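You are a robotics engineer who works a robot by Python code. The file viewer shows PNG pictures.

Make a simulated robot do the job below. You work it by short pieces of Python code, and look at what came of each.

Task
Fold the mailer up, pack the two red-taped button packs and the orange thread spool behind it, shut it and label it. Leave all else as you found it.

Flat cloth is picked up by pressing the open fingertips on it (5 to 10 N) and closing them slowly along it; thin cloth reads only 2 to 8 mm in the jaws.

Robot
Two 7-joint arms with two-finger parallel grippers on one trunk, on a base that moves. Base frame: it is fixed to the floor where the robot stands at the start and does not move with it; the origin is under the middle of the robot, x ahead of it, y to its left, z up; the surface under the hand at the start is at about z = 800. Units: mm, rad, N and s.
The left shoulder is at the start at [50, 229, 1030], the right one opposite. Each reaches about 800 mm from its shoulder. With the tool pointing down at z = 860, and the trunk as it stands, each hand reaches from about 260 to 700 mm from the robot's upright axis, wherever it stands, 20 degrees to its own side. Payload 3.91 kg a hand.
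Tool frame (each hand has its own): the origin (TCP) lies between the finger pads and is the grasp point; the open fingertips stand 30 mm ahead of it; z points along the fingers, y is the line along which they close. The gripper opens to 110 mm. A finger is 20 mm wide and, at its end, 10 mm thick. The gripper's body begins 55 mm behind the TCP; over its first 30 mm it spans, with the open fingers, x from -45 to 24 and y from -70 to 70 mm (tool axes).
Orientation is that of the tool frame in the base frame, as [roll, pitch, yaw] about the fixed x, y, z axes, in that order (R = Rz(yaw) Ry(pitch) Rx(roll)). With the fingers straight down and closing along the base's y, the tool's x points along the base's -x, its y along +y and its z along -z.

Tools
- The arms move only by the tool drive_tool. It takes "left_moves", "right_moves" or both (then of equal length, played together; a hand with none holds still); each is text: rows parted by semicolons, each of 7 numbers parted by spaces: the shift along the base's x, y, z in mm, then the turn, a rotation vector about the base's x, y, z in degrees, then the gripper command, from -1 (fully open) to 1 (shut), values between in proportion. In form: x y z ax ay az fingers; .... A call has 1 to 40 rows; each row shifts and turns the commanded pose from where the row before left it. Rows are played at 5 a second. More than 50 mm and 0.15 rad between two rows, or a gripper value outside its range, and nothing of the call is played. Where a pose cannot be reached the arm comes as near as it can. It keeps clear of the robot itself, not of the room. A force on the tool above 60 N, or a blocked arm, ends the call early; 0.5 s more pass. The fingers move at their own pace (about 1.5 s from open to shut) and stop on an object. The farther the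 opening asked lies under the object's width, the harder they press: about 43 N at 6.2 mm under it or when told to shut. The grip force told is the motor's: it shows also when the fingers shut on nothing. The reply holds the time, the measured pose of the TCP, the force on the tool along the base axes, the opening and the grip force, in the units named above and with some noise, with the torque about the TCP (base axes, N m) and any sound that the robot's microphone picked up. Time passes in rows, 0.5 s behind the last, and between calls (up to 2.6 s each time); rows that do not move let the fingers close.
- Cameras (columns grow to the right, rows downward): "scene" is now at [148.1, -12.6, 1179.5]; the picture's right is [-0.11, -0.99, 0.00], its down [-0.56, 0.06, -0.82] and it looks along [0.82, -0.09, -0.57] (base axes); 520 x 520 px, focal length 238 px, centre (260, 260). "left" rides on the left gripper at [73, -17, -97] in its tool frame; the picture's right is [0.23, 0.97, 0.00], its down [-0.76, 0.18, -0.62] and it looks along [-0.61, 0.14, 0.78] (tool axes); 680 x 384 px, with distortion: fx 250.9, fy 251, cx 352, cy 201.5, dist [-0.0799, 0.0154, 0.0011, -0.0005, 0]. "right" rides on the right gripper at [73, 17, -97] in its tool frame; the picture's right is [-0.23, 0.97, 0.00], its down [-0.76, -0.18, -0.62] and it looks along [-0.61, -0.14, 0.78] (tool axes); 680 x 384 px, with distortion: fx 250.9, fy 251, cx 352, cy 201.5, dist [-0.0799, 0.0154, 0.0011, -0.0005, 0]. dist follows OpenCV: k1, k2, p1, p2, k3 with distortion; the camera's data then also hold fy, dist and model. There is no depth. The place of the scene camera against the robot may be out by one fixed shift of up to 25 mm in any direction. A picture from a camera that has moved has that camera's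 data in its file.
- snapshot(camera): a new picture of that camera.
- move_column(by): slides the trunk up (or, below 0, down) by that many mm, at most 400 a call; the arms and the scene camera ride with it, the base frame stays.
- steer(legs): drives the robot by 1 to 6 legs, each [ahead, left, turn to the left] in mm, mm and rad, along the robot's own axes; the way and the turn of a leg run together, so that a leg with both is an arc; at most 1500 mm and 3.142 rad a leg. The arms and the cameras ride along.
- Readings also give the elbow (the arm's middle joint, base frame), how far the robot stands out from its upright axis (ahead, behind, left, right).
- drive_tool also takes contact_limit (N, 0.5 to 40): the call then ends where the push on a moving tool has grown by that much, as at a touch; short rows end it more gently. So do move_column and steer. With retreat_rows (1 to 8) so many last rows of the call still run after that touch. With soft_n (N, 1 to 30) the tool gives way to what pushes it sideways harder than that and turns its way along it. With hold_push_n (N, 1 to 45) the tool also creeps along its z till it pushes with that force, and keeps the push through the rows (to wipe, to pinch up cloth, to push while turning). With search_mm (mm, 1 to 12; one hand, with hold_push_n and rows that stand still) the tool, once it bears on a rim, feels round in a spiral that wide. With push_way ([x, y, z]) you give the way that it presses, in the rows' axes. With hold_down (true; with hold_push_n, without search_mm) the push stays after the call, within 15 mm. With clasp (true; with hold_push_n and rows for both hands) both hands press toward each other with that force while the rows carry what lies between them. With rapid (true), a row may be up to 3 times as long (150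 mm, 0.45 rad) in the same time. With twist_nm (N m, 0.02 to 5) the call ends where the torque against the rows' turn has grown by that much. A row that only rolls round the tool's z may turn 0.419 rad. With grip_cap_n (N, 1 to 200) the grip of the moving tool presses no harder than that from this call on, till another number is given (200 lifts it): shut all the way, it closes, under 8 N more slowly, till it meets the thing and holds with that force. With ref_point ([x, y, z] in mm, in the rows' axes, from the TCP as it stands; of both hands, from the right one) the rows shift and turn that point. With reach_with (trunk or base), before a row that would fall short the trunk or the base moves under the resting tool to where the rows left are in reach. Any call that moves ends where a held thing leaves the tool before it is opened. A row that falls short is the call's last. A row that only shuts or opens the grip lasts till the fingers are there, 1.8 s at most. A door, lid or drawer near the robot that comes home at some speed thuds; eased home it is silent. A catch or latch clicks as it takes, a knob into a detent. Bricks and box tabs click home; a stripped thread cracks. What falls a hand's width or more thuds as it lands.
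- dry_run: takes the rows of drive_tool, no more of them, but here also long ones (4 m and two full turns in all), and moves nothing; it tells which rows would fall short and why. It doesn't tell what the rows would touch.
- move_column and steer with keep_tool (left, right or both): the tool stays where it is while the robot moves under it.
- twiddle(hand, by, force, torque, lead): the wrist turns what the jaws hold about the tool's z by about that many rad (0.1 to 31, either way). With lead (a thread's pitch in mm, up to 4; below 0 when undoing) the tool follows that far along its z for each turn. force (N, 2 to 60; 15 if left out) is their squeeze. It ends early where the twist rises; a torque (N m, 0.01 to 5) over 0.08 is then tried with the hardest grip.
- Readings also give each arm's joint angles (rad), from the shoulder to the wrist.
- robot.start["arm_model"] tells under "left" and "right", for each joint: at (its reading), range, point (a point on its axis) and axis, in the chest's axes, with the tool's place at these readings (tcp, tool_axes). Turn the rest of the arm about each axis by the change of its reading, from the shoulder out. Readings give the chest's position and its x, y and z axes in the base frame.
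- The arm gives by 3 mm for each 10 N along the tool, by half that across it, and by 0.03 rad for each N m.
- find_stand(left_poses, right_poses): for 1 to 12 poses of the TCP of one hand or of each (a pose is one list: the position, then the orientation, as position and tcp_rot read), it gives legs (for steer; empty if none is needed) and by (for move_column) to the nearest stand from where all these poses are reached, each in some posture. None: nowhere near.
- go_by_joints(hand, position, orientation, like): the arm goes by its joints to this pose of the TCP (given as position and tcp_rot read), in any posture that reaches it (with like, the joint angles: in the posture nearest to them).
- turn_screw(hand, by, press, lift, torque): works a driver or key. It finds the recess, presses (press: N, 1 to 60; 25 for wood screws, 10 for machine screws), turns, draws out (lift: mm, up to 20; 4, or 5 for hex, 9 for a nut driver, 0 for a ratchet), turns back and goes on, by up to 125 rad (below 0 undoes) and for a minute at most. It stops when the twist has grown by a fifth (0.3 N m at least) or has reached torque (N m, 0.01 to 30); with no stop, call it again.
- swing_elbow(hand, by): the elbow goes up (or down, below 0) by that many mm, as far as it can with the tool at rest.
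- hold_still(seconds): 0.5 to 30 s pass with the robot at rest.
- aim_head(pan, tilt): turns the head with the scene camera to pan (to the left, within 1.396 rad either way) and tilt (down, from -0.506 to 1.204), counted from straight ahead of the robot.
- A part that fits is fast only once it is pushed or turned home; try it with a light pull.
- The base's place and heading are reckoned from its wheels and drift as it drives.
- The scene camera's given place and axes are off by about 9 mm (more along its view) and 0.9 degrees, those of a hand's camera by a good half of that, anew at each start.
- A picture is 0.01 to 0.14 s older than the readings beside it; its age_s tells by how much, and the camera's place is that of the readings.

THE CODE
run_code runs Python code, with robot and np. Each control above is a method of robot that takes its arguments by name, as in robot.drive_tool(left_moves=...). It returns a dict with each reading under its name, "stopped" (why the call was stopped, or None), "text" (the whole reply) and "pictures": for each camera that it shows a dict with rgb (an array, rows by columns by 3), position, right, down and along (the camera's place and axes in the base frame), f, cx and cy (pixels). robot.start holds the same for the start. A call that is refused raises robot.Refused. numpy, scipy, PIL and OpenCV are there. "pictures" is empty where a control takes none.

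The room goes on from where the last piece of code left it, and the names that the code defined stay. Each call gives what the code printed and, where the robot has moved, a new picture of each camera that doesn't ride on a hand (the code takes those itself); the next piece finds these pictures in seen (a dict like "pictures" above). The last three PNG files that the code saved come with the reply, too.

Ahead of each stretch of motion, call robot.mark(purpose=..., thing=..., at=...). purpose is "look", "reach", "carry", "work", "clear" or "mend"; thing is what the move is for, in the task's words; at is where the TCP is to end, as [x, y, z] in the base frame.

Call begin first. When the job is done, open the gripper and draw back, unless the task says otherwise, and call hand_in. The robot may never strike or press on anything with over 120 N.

Request:
begin()

```text
The code runs in /workdir/runs/start0.
time_s: 0.0
left_position: [492.8, 156.2, 1002.3]
left_tcp_rot: [3.141, 0.0, 3.14]
left_ft_force: [1.0, -0.8, 0.2]
left_ft_torque: [0.05, 0.0, 0.02]
left_finger_gap: 109.8
left_gripper_force: 0.1
left_joint angles: [1.677, 0.532, -1.201, 1.477, -1.513, 2.002, -2.168]
left_elbow: [323.2, 371.3, 1067.5]
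right_position: [342.8, -237.6, 1008.6]
right_tcp_rot: [-3.141, 0.0, 3.141]
right_ft_force: [-0.2, -0.3, -0.6]
right_ft_torque: [0.0, 0.02, -0.03]
right_finger_gap: 109.8
right_gripper_force: 0.1
right_joint angles: [1.714, 1.002, -1.122, 2.101, -1.189, 2.011, -1.937]
right_elbow: [230.2, -481.2, 1063.9]
trunk travel left (down, up): [-250.0, 253.0]
robot x, y, heading: [-0.1, -2.1, 0.005]
stands out: [541.0, 295.0, 442.0, 549.0]
chest position: [-0.6, 0.5, 1030.0]
chest axes: [[1.0, 0.0, 0.0], [0.0, 1.0, 0.0], [0.0, 0.0, 1.0]]
head pan, tilt: [-0.106, 0.602]
at 0 s; pictures: scene
```

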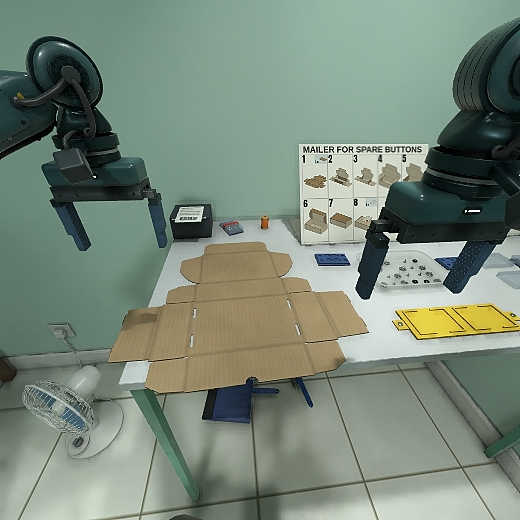

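```python
from PIL import Image
import numpy as np, cv2, json
print({k:(v if k not in('pictures','arm_model','text') else '...') for k,v in robot.start.items()})
print(robot.start['arm_model'])
P={}
for c in ['scene','left','right']:
    r=robot.snapshot(camera=c)
    p=r['pictures'][c]; P[c]=p
    print(c,{k:v for k,v in p.items() if k!='rgb'})
    im=Image.fromarray(p['rgb'])
    s=2 if c!='scene' else 3
    im.resize((im.width*s,im.height*s),Image.LANCZOS).save(f'{c}0.png')
```

```text
{'stopped': None, 'text': '...', 'time_s': 0.0, 'left_position': [492.8, 156.2, 1002.3], 'left_tcp_rot': [3.141, 0.0, 3.14], 'left_ft_force': [1.0, -0.8, 0.2], 'left_ft_torque': [0.05, 0.0, 0.02], 'left_finger_gap': 109.8, 'left_gripper_force': 0.1, 'left_joint angles': [1.677, 0.532, -1.201, 1.477, -1.513, 2.002, -2.168], 'left_elbow': [323.2, 371.3, 1067.5], 'right_position': [342.8, -237.6, 1008.6], 'right_tcp_rot': [-3.141, 0.0, 3.141], 'right_ft_force': [-0.2, -0.3, -0.6], 'right_ft_torque': [0.0, 0.02, -0.03], 'right_finger_gap': 109.8, 'right_gripper_force': 0.1, 'right_joint angles': [1.714, 1.002, -1.122, 2.101, -1.189, 2.011, -1.937], 'right_elbow': [230.2, -481.2, 1063.9], 'trunk travel left (down, up)': [-250.0, 253.0], 'robot x, y, heading': [-0.1, -2.1, 0.005], 'stands out': [541.0, 295.0, 442.0, 549.0], 'chest position': [-0.6, 0.5, 1030.0], 'chest axes': [[1.0, 0.0, 0.0], [0.0, 1.0, 0.0], [0.0, 0.0, 1.0]], 'head pan, tilt': [-0.106, 0.602], 'pictures': '...', 'arm_model': '...'}
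{'left': {'at': [1.67796, 0.5318, -1.19991, 1.47602, -1.51268, 2.00172, -2.16718], 'range': [[-1.15192, 2.96706], [-0.40143, 2.56563], [-2.56563, 2.56563], [0.03491, 2.51327], [-2.86234, 2.86234], [-2.00713, 2.00713], [-3.00197, 3.00197]], 'point': [[50.0, 164.6, 0.0], [50.0, 229.0, 0.0], [129.7, 276.2, 8.6], [324.3, 370.1, 36.8], [389.5, 309.6, 78.0], [493.6, 156.2, 163.2], [493.6, 156.2, 108.2]], 'axis': [[0.0, -1.0, 0.0], [-0.107, 0.0, 0.9943], [-0.857, -0.507, -0.0922], [0.2824, -0.3124, -0.907], [-0.5103, 0.7517, -0.4178], [0.8273, 0.5617, 0.0002], [-0.0002, 0.0, 1.0]], 'slides': [False, False, False, False, False, False, False], 'tcp': [493.7, 156.2, -26.8], 'tool_axes': [[-1.0, -0.0001, -0.0002], [-0.0001, 1.0, 0.0], [0.0002, 0.0, -1.0]]}, 'right': {'at': [1.71374, 1.00112, -1.12172, 2.10085, -1.18787, 2.00992, -1.93766], 'range': [[-1.15192, 2.96706], [-0.40143, 2.56563], [-2.56563, 2.56563], [0.03491, 2.51327], [-2.86234, 2.86234], [-2.00713, 2.00713], [-3.00197, 3.00197]], 'point': [[50.0, -164.6, 0.0], [50.0, -229.0, 0.0], [99.6, -307.3, 7.1], [229.3, -480.3, 34.6], [276.6, -408.8, 82.1], [342.8, -236.5, 168.9], [342.8, -236.5, 113.9]], 'axis': [[0.0, -1.0, 0.0], [0.1424, 0.0, -0.9898], [0.5338, -0.8421, 0.0768], [-0.4901, -0.2341, 0.8396], [0.3246, 0.8449, 0.4251], [-0.9335, 0.3586, 0.0], [0.0, -0.0001, -1.0]], 'slides': [False, False, False, False, False, False, False], 'tcp': [342.8, -236.5, -21.1], 'tool_axes': [[-1.0, 0.0, 0.0], [0.0, 1.0, -0.0001], [0.0, -0.0001, -1.0]]}}
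scene {'position': array([ 148.1,  -12.6, 1179.5]), 'right': array([-0.1056, -0.9944,  0.    ]), 'down': array([-0.5632,  0.0598, -0.8242]), 'along': array([ 0.8196, -0.087 , -0.5663]), 'f': 237.8, 'cx': 260.0, 'cy': 260.0, 'age_s': 0.015}
left {'position': array([ 420.2,  140.5, 1099.5]), 'right': array([-2.282e-01,  9.736e-01, -2.000e-04]), 'down': array([0.7612, 0.1785, 0.6235]), 'along': array([ 0.607 ,  0.1421, -0.7818]), 'f': 250.9, 'cx': 352.0, 'cy': 201.5, 'fy': 251.0, 'dist': array([-0.0799,  0.0154,  0.0011, -0.0005,  0.    ]), 'model': 'radial', 'age_s': 0.033}
right {'position': array([ 268.7, -220.9, 1105.3]), 'right': array([ 0.2269,  0.9739, -0.0014]), 'down': array([ 0.7617, -0.1767,  0.6233]), 'along': array([ 0.6068, -0.1426, -0.782 ]), 'f': 250.9, 'cx': 352.0, 'cy': 201.5, 'fy': 251.0, 'dist': array([-0.0799,  0.0154,  0.0011, -0.0005,  0.    ]), 'model': 'radial', 'age_s': 0.016}
at 0 s; pictures: scene0.png, left0.png, right0.png
```

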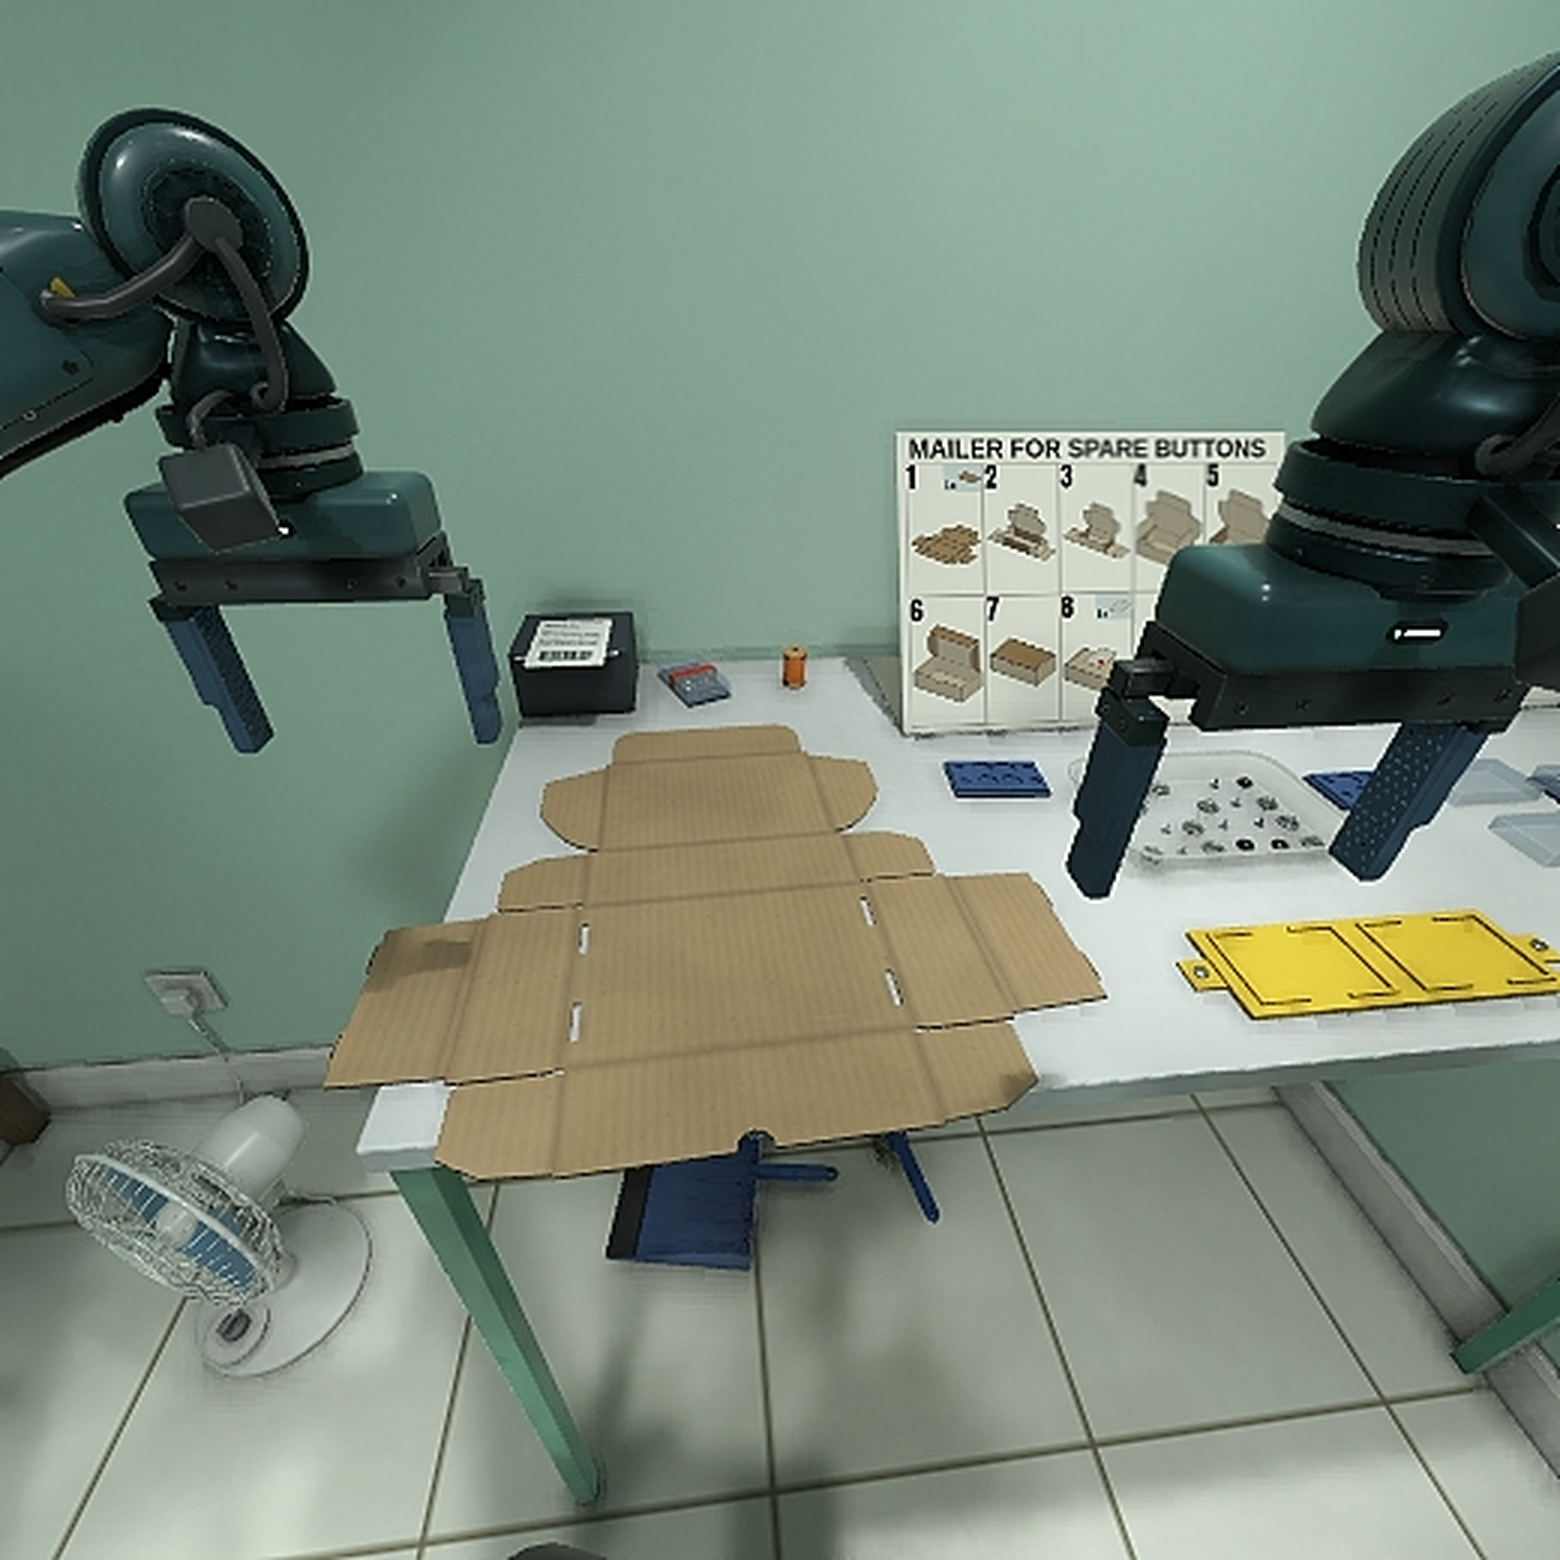

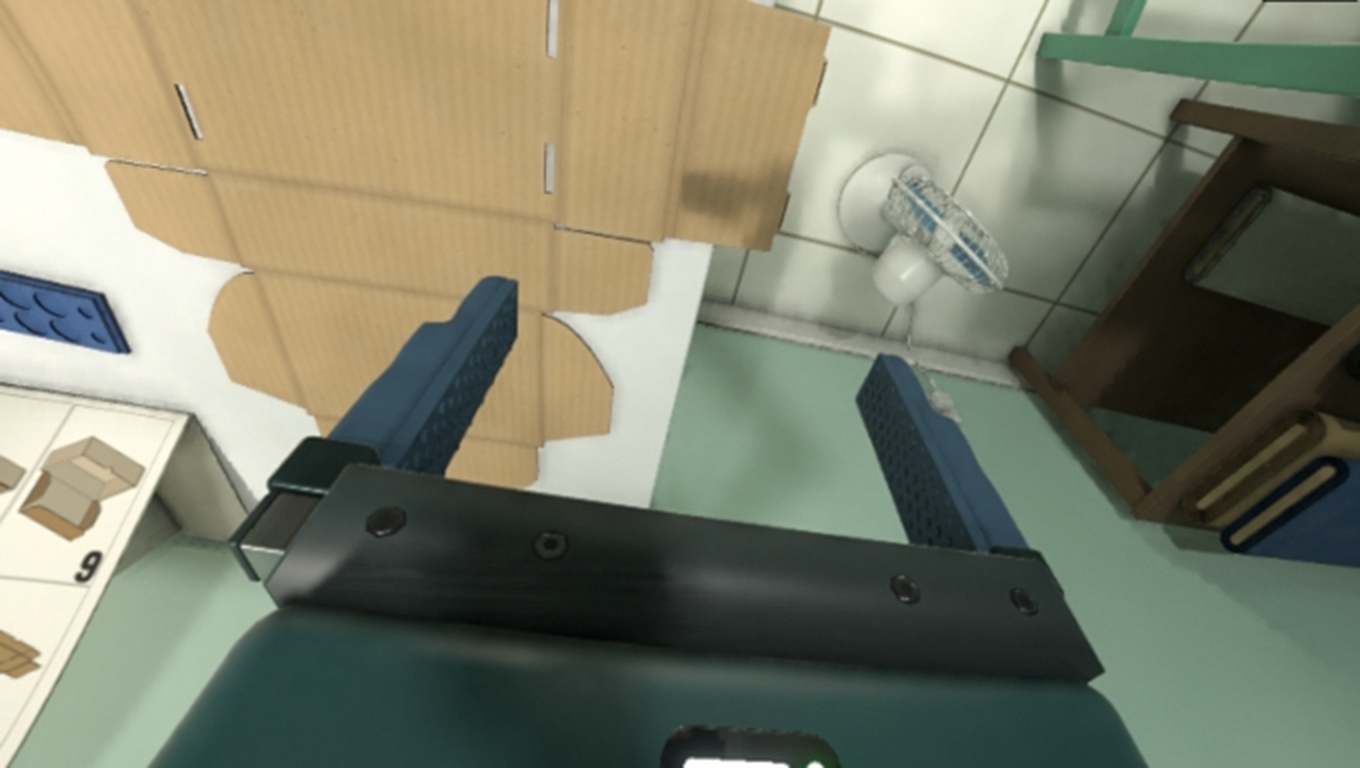

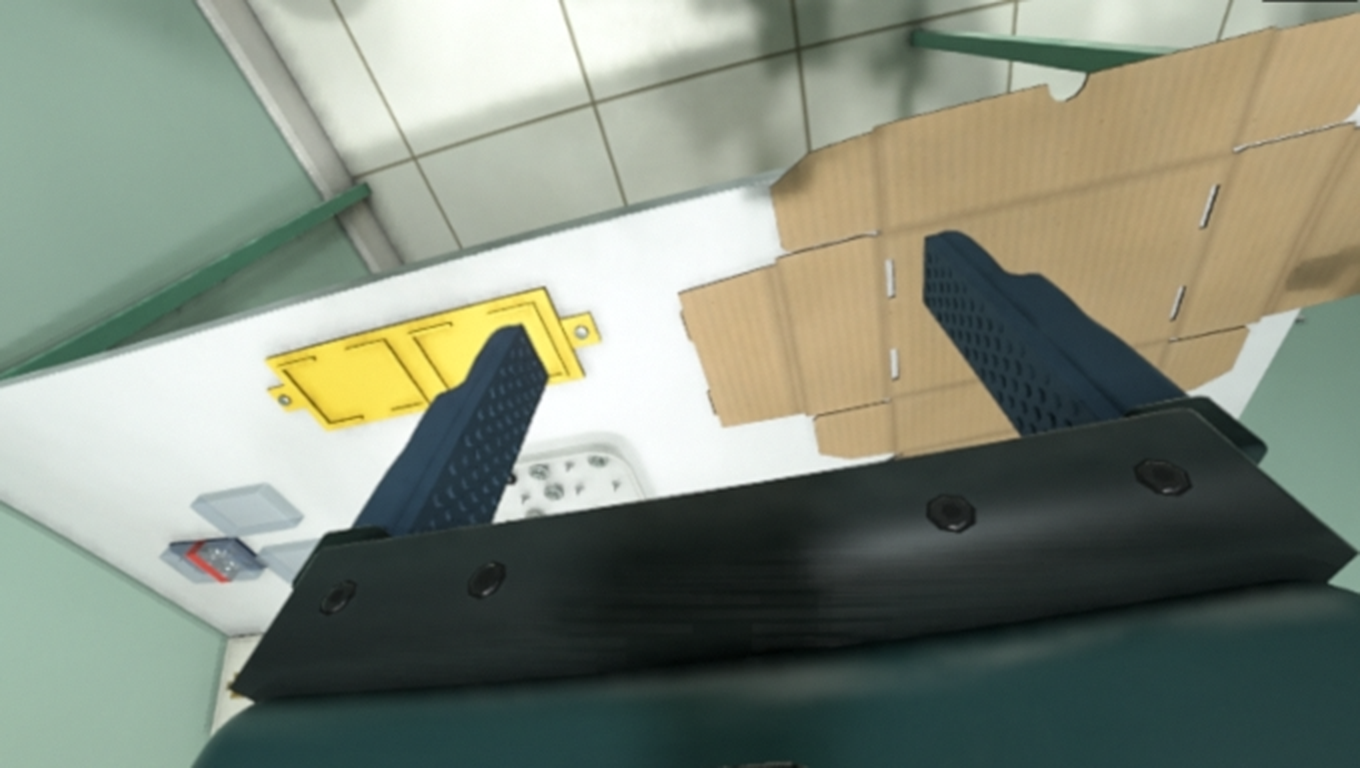

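```python
def grab(c,n=1):
    ims=[]
    for i in range(n):
        p=robot.snapshot(camera=c)['pictures'][c]; ims.append(p['rgb'].astype(np.float32))
    p=dict(p); p['rgb']=np.clip(np.mean(ims,0)+.5,0,255).astype(np.uint8); return p
def crop(p,box,s,name):
    im=Image.fromarray(p['rgb']).crop(box); im.resize((int(im.width*s),int(im.height*s)),Image.BICUBIC).save(name)
S0=grab('scene',6)
crop(S0,(290,135,440,255),9,'a.png')
crop(S0,(160,190,290,260),11,'b.png')
crop(S0,(100,230,380,400),5,'c.png')
```

```text
at 0 s; pictures: a.png, b.png, c.png
```

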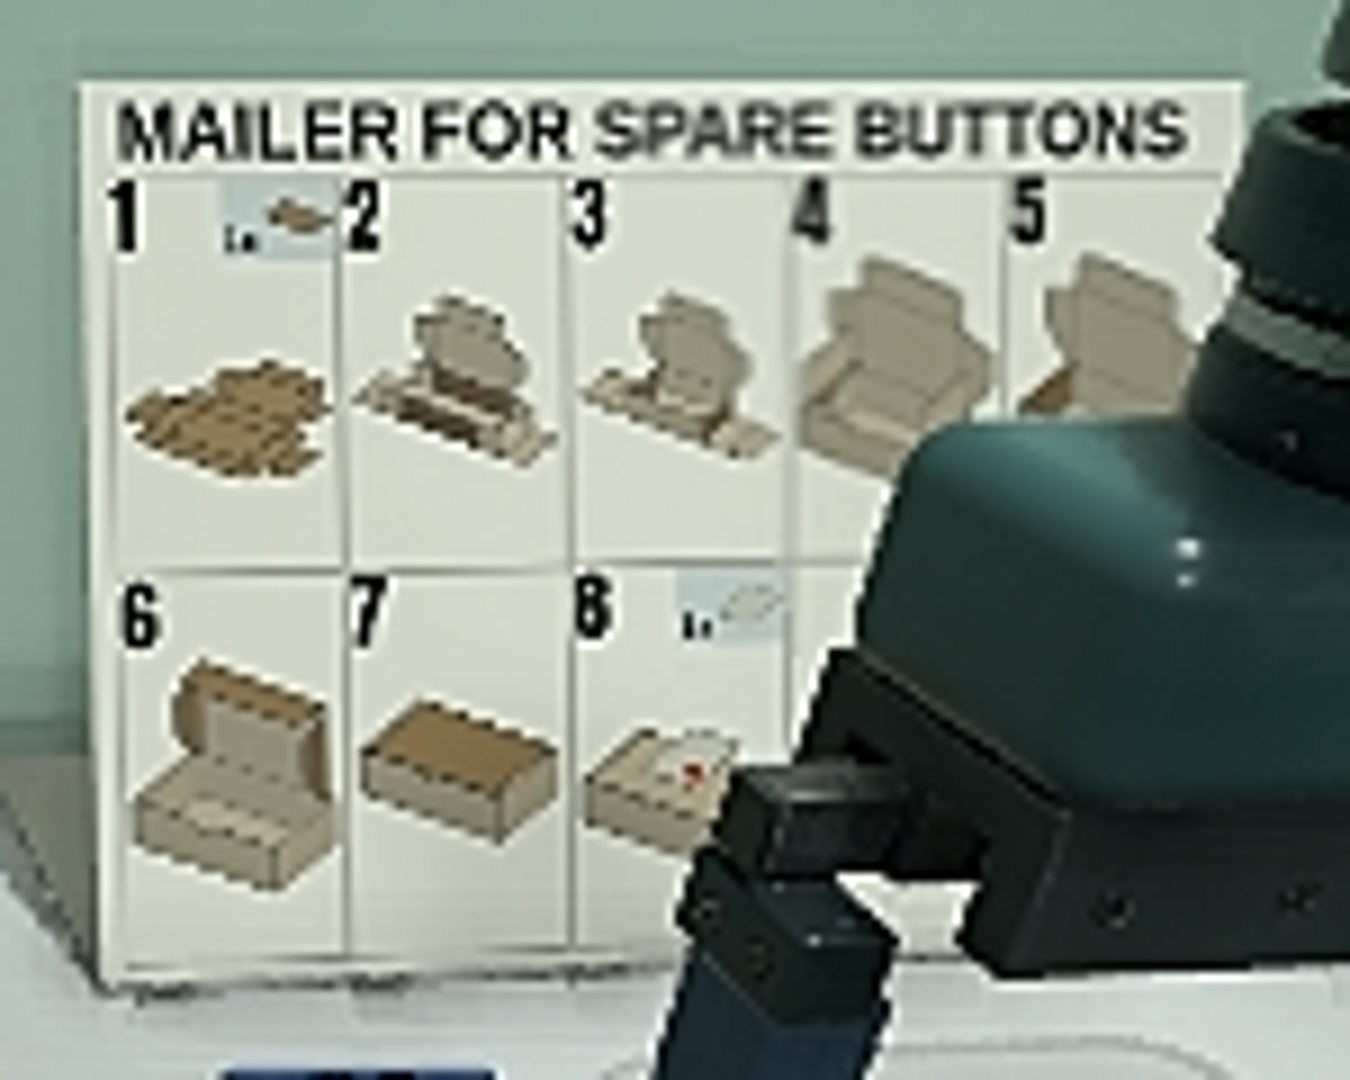

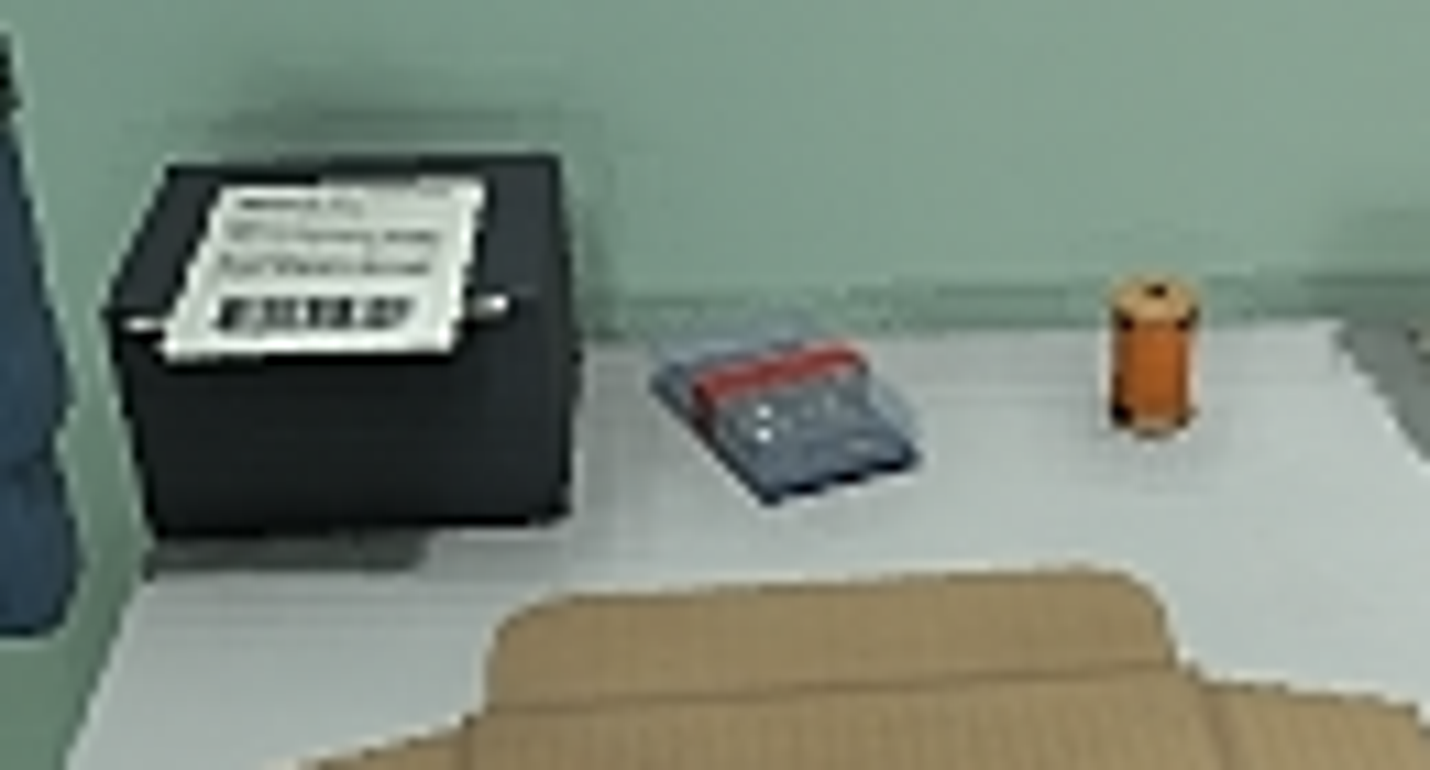

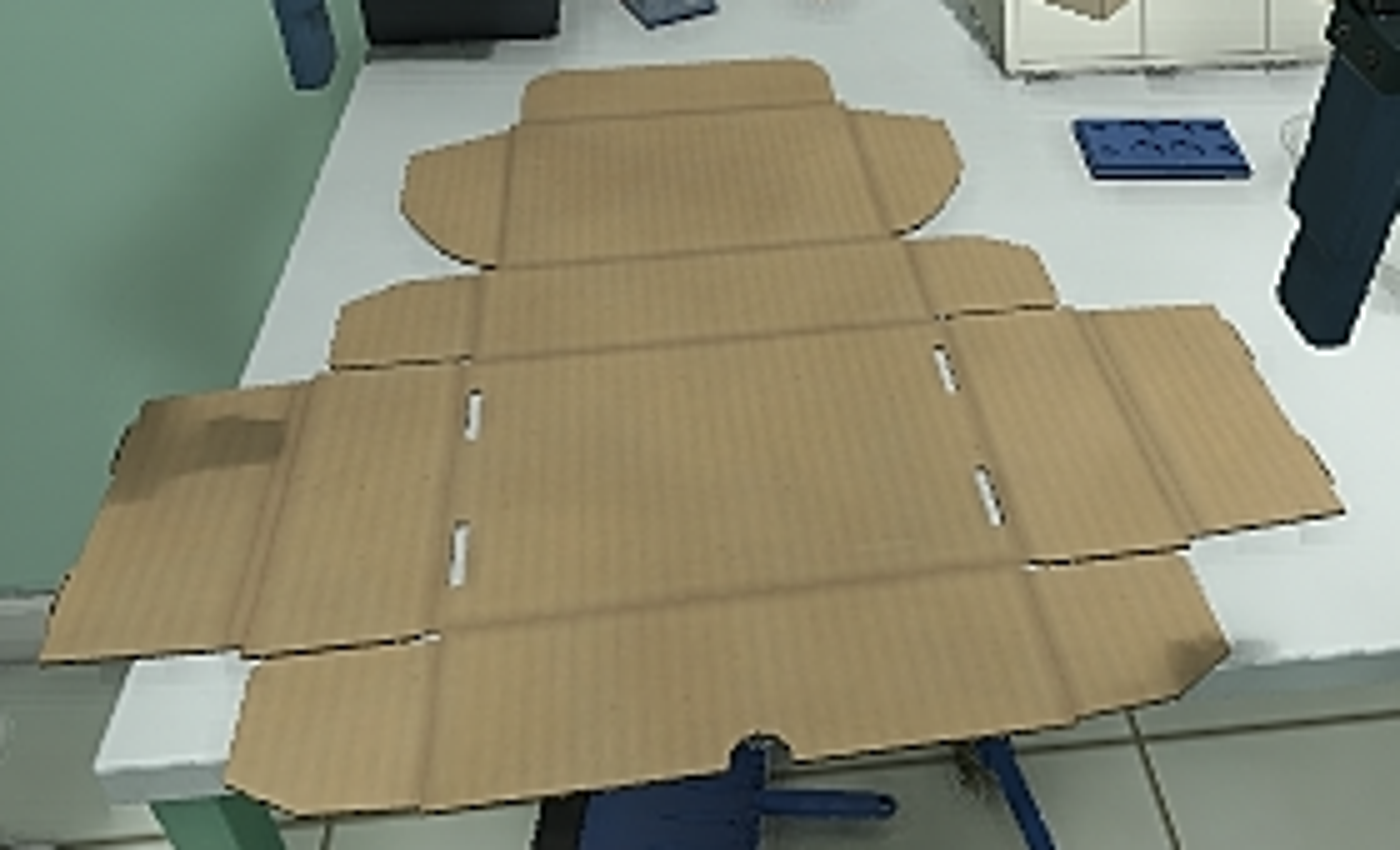

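```python
from scipy.spatial.transform import Rotation as Rot
def proj(p,X):
    X=np.atleast_2d(np.array(X,float))-p['position']
    x=X@p['right'];y=X@p['down'];z=X@p['along']
    x=x/z;y=y/z
    if 'dist' in p:
        k1,k2,p1,p2,k3=p['dist'];r2=x*x+y*y
        d=1+k1*r2+k2*r2*r2+k3*r2**3
        x,y=x*d+2*p1*x*y+p2*(r2+2*x*x),y*d+p1*(r2+2*y*y)+2*p2*x*y
    u=np.stack([p['cx']+p['f']*x,p['cy']+p.get('fy',p['f'])*y],-1)
    u[z<=0]=-1e4
    return u
def ray(p,uv):
    uv=np.array(uv,float)
    if 'dist' in p:
        K=np.array([[p['f'],0,p['cx']],[0,p['fy'],p['cy']],[0,0,1]])
        x,y=cv2.undistortPointsIter(uv.reshape(1,1,2),K,np.array(p['dist']),None,None,(3,50,1e-9)).ravel()
    else: x,y=(uv[0]-p['cx'])/p['f'],(uv[1]-p['cy'])/p['f']
    d=p['along']+x*p['right']+y*p['down']; return d/np.linalg.norm(d)
def onz(p,uv,z):
    d=ray(p,uv); return p['position']+d*(z-p['position'][2])/d[2]
def tri(obs):
    A=np.zeros((3,3));b=np.zeros(3)
    for p,uv in obs:
        d=ray(p,uv);M=np.eye(3)-np.outer(d,d);A+=M;b+=M@p['position']
    X=np.linalg.solve(A,b)
    return X,[np.round(proj(p,X)[0]-uv,1) for p,uv in obs]
def ortho(p,z,xr,yr,s=2,grid=50,name=None):
    xs=np.arange(xr[1],xr[0],-1/s);ys=np.arange(yr[1],yr[0],-1/s)
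    Y,X=np.meshgrid(ys,xs)
    u=proj(p,np.stack([X.ravel(),Y.ravel(),np.full(X.size,z)],-1)).reshape(*X.shape,2).astype(np.float32)
    im=cv2.remap(p['rgb'],u[...,0],u[...,1],cv2.INTER_CUBIC)
    if grid:
        ov=im.copy()
        for x in range(int(np.ceil(xr[0]/grid))*grid,xr[1],grid):
            r=int((xr[1]-x)*s);cv2.line(ov,(0,r),(im.shape[1],r),(0,0,255),1);cv2.putText(im,str(x),(2,r-2),0,.5,(255,0,0),1);cv2.putText(ov,str(x),(2,r-2),0,.5,(255,0,0),1)
        for y in range(int(np.ceil(yr[0]/grid))*grid,yr[1],grid):
            c=int((yr[1]-y)*s);cv2.line(ov,(c,0),(c,im.shape[0]),(0,0,255),1);cv2.putText(im,str(y),(c+2,14),0,.5,(255,0,0),1);cv2.putText(ov,str(y),(c+2,14),0,.5,(255,0,0),1)
        im=cv2.addWeighted(im,.7,ov,.3,0)
    if name: Image.fromarray(im).save(name)
    return im
L0=grab('left',4);R0=grab('right',4)
ortho(S0,802,(280,1050),(-300,350),2,name='a.png')
ortho(L0,802,(280,1050),(-300,350),2,name='b.png')
ortho(R0,802,(280,1050),(-300,350),2,name='c.png')
```

```text
at 0 s; pictures: a.png, b.png, c.png
```

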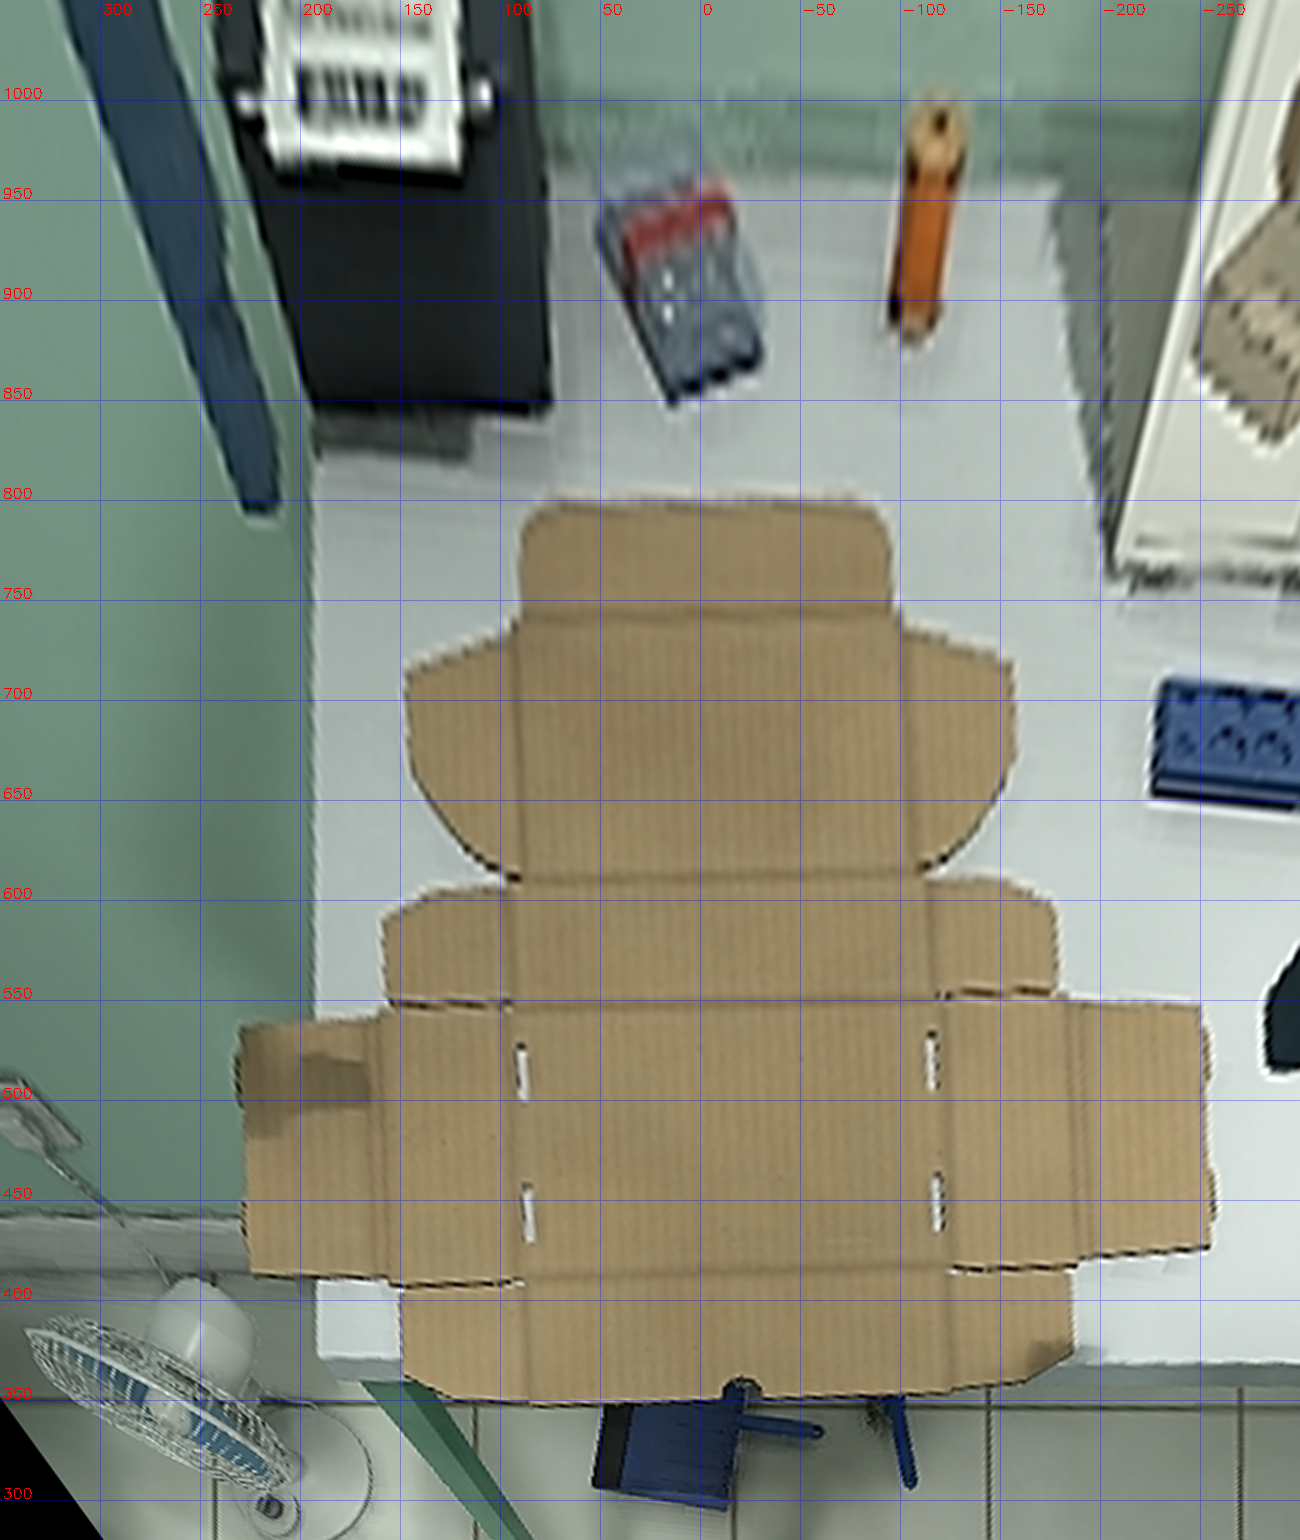

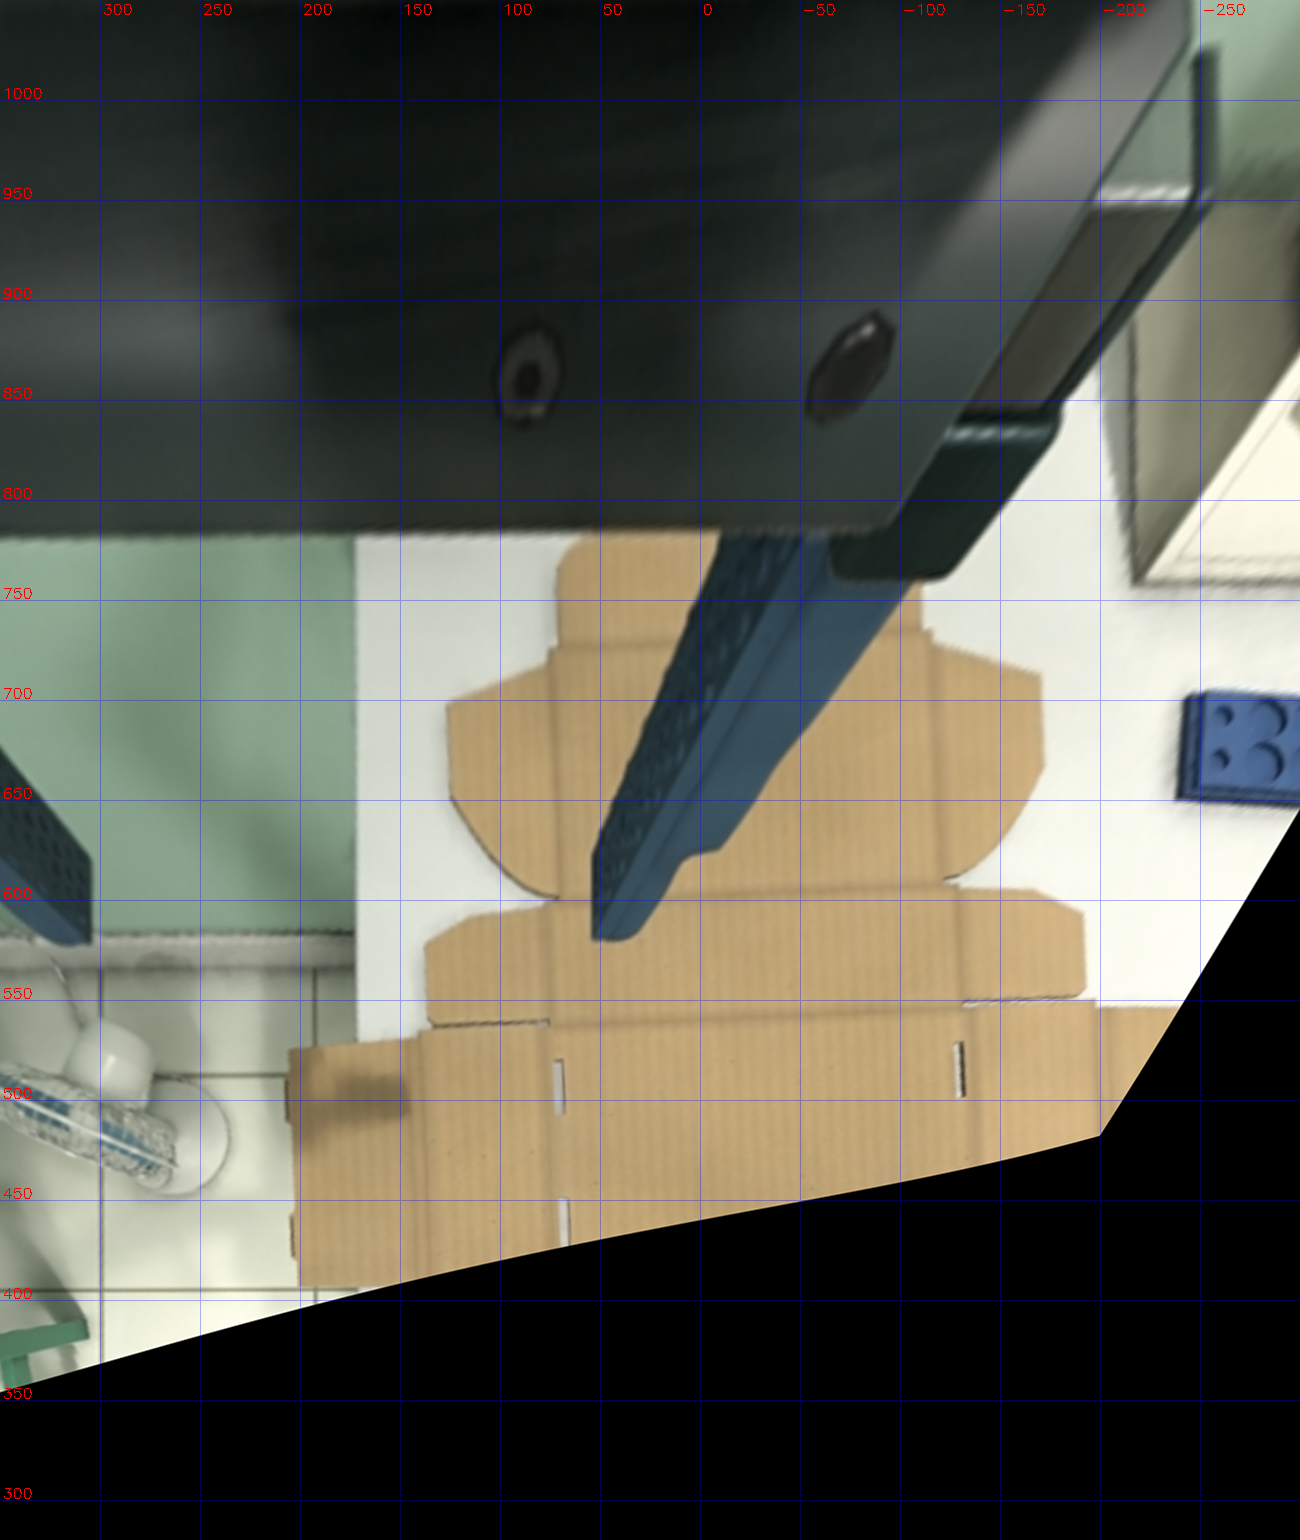

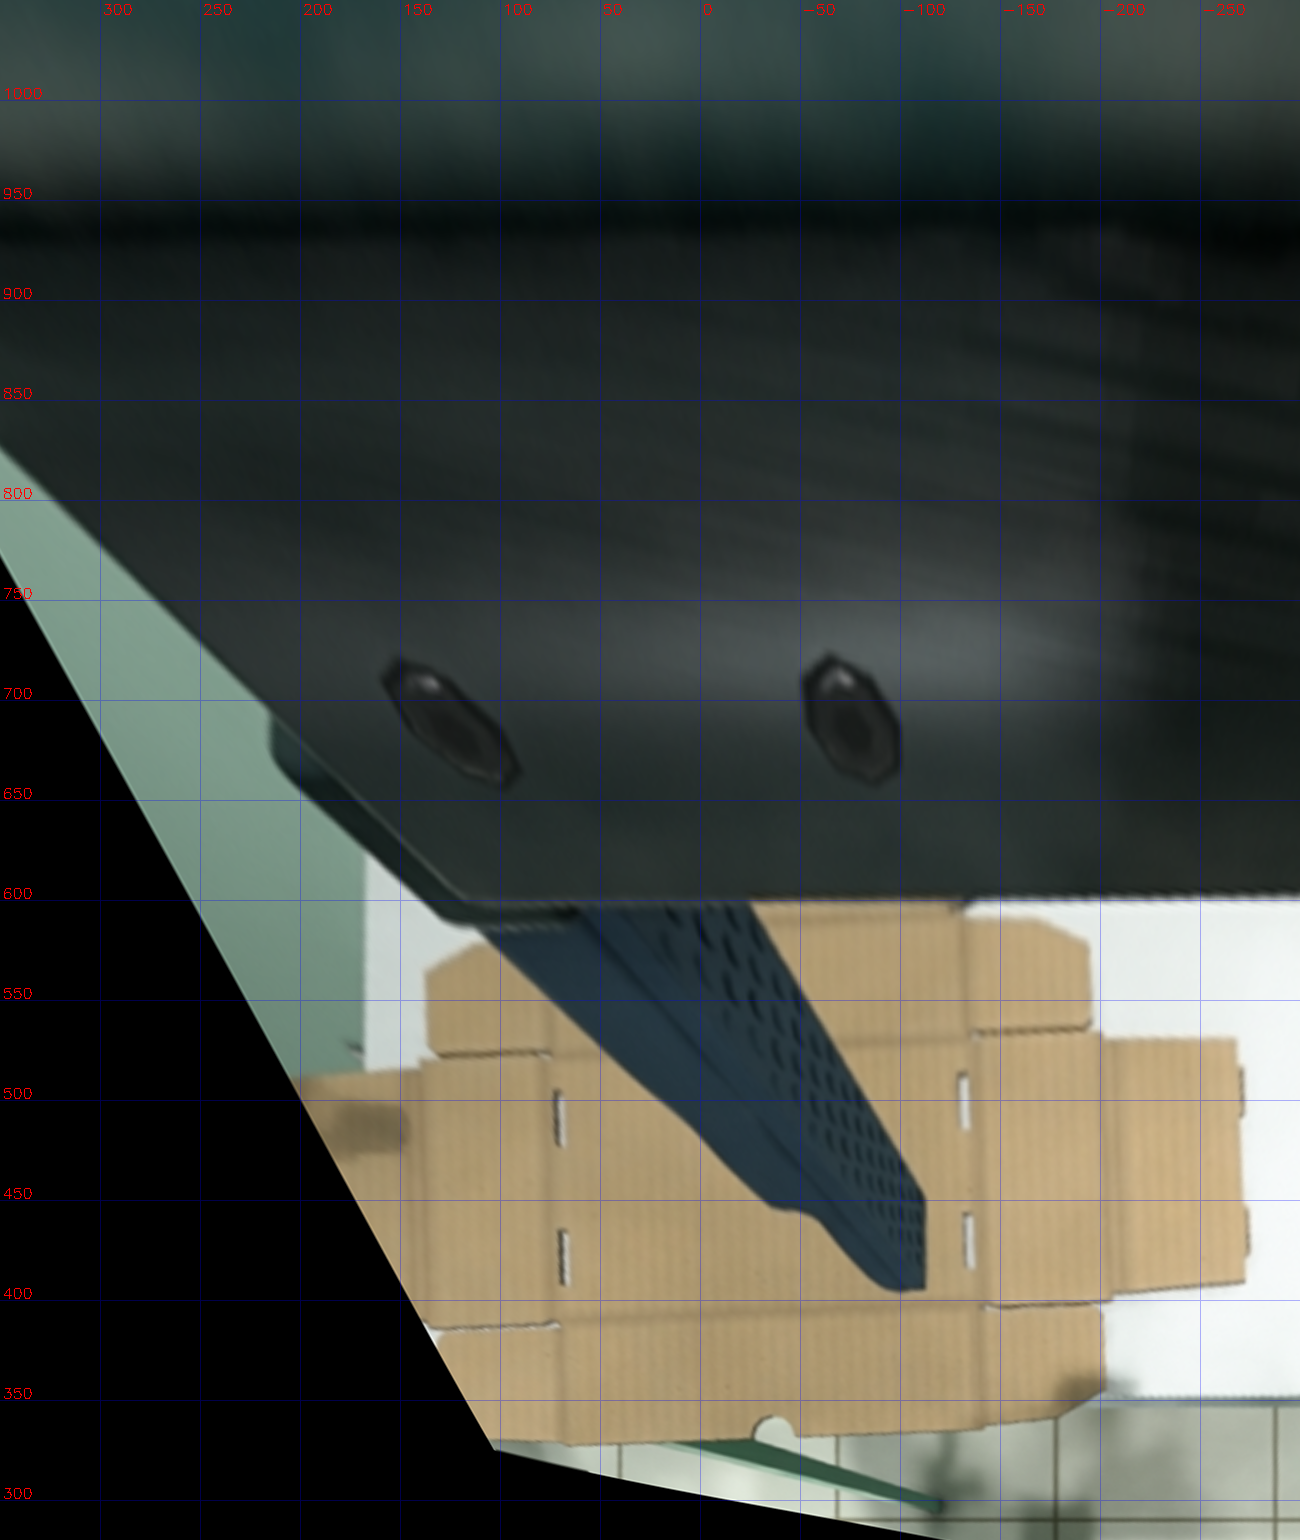

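```python
def pose(r,h): return np.array(r[h+'_position'],float), Rot.from_euler('xyz',r[h+'_tcp_rot']).as_matrix()
rs=[robot.snapshot(camera='scene') for i in range(5)]
print(rs[0]['text'])
T0={}
for h in ['left','right']:
    try:
        T0[h]=(np.mean([r[h+'_position'] for r in rs],0),Rot.from_euler('xyz',[r[h+'_tcp_rot'] for r in rs]).mean().as_matrix())
    except Exception as e:
        print(e); T0[h]=pose(robot.start,h)
print(T0)
def fingers_lines(T,gap=109.8):
    p,R=T;L=[]
    for s in(-1,1):
        a=gap/2*s;b=(gap/2+10)*s
        c=[(-10,a,30),(10,a,30),(10,b,30),(-10,b,30)]
        for i in range(4): L.append((c[i],c[(i+1)%4])); L.append((c[i],(c[i][0],c[i][1],-55 if i<2 else 5)))
    return [(p+R@np.array(a),p+R@np.array(b)) for a,b in L]
def overlay(p,lines,box,s,name=None,col=(255,0,0),pts=None,gamma=1):
    rgb=p['rgb']
    if gamma!=1: rgb=(255*(rgb/255.)**gamma).astype(np.uint8)
    im=Image.fromarray(rgb).crop(box); im=np.array(im.resize((int(im.width*s),int(im.height*s)),Image.BICUBIC))
    for a,b in lines:
        u=proj(p,np.linspace(a,b,12))
        if (u<-5e3).any(): continue
        u=(u+.5-box[:2])*s-.5
        cv2.polylines(im,[np.round(u*16).astype(np.int32)],False,col,1,cv2.LINE_AA,4)
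    if pts is not None:
        for q in proj(p,pts):
            q=(q+.5-box[:2])*s-.5; cv2.circle(im,(int(q[0]),int(q[1])),3,(0,255,255),1)
    if name: Image.fromarray(im).save(name)
    return im
overlay(L0,fingers_lines(T0['left']),(130,120,560,300),3.5,'a.png',gamma=.6)
overlay(R0,fingers_lines(T0['right']),(150,100,620,290),3.2,'b.png',gamma=.6)
overlay(S0,fingers_lines(T0['left'])+fingers_lines(T0['right']),(30,140,520,320),3.2,'c.png',gamma=.6)
```

```text
taken
'left_position'
'right_position'
{'left': (array([ 492.8,  156.2, 1002.3]), array([[-9.99998732e-01,  1.59265264e-03,  9.43891413e-07],
       [ 1.59265292e-03,  9.99998556e-01,  5.92652803e-04],
       [ 1.05879118e-22,  5.92653555e-04, -9.99999824e-01]])), 'right': (array([ 342.8, -237.6, 1008.6]), array([[-9.99999824e-01,  5.92653451e-04, -3.51238236e-07],
       [ 5.92653555e-04,  9.99999649e-01, -5.92653451e-04],
       [ 2.64697796e-23, -5.92653555e-04, -9.99999824e-01]]))}
at 0 s; pictures: a.png, b.png, c.png
```

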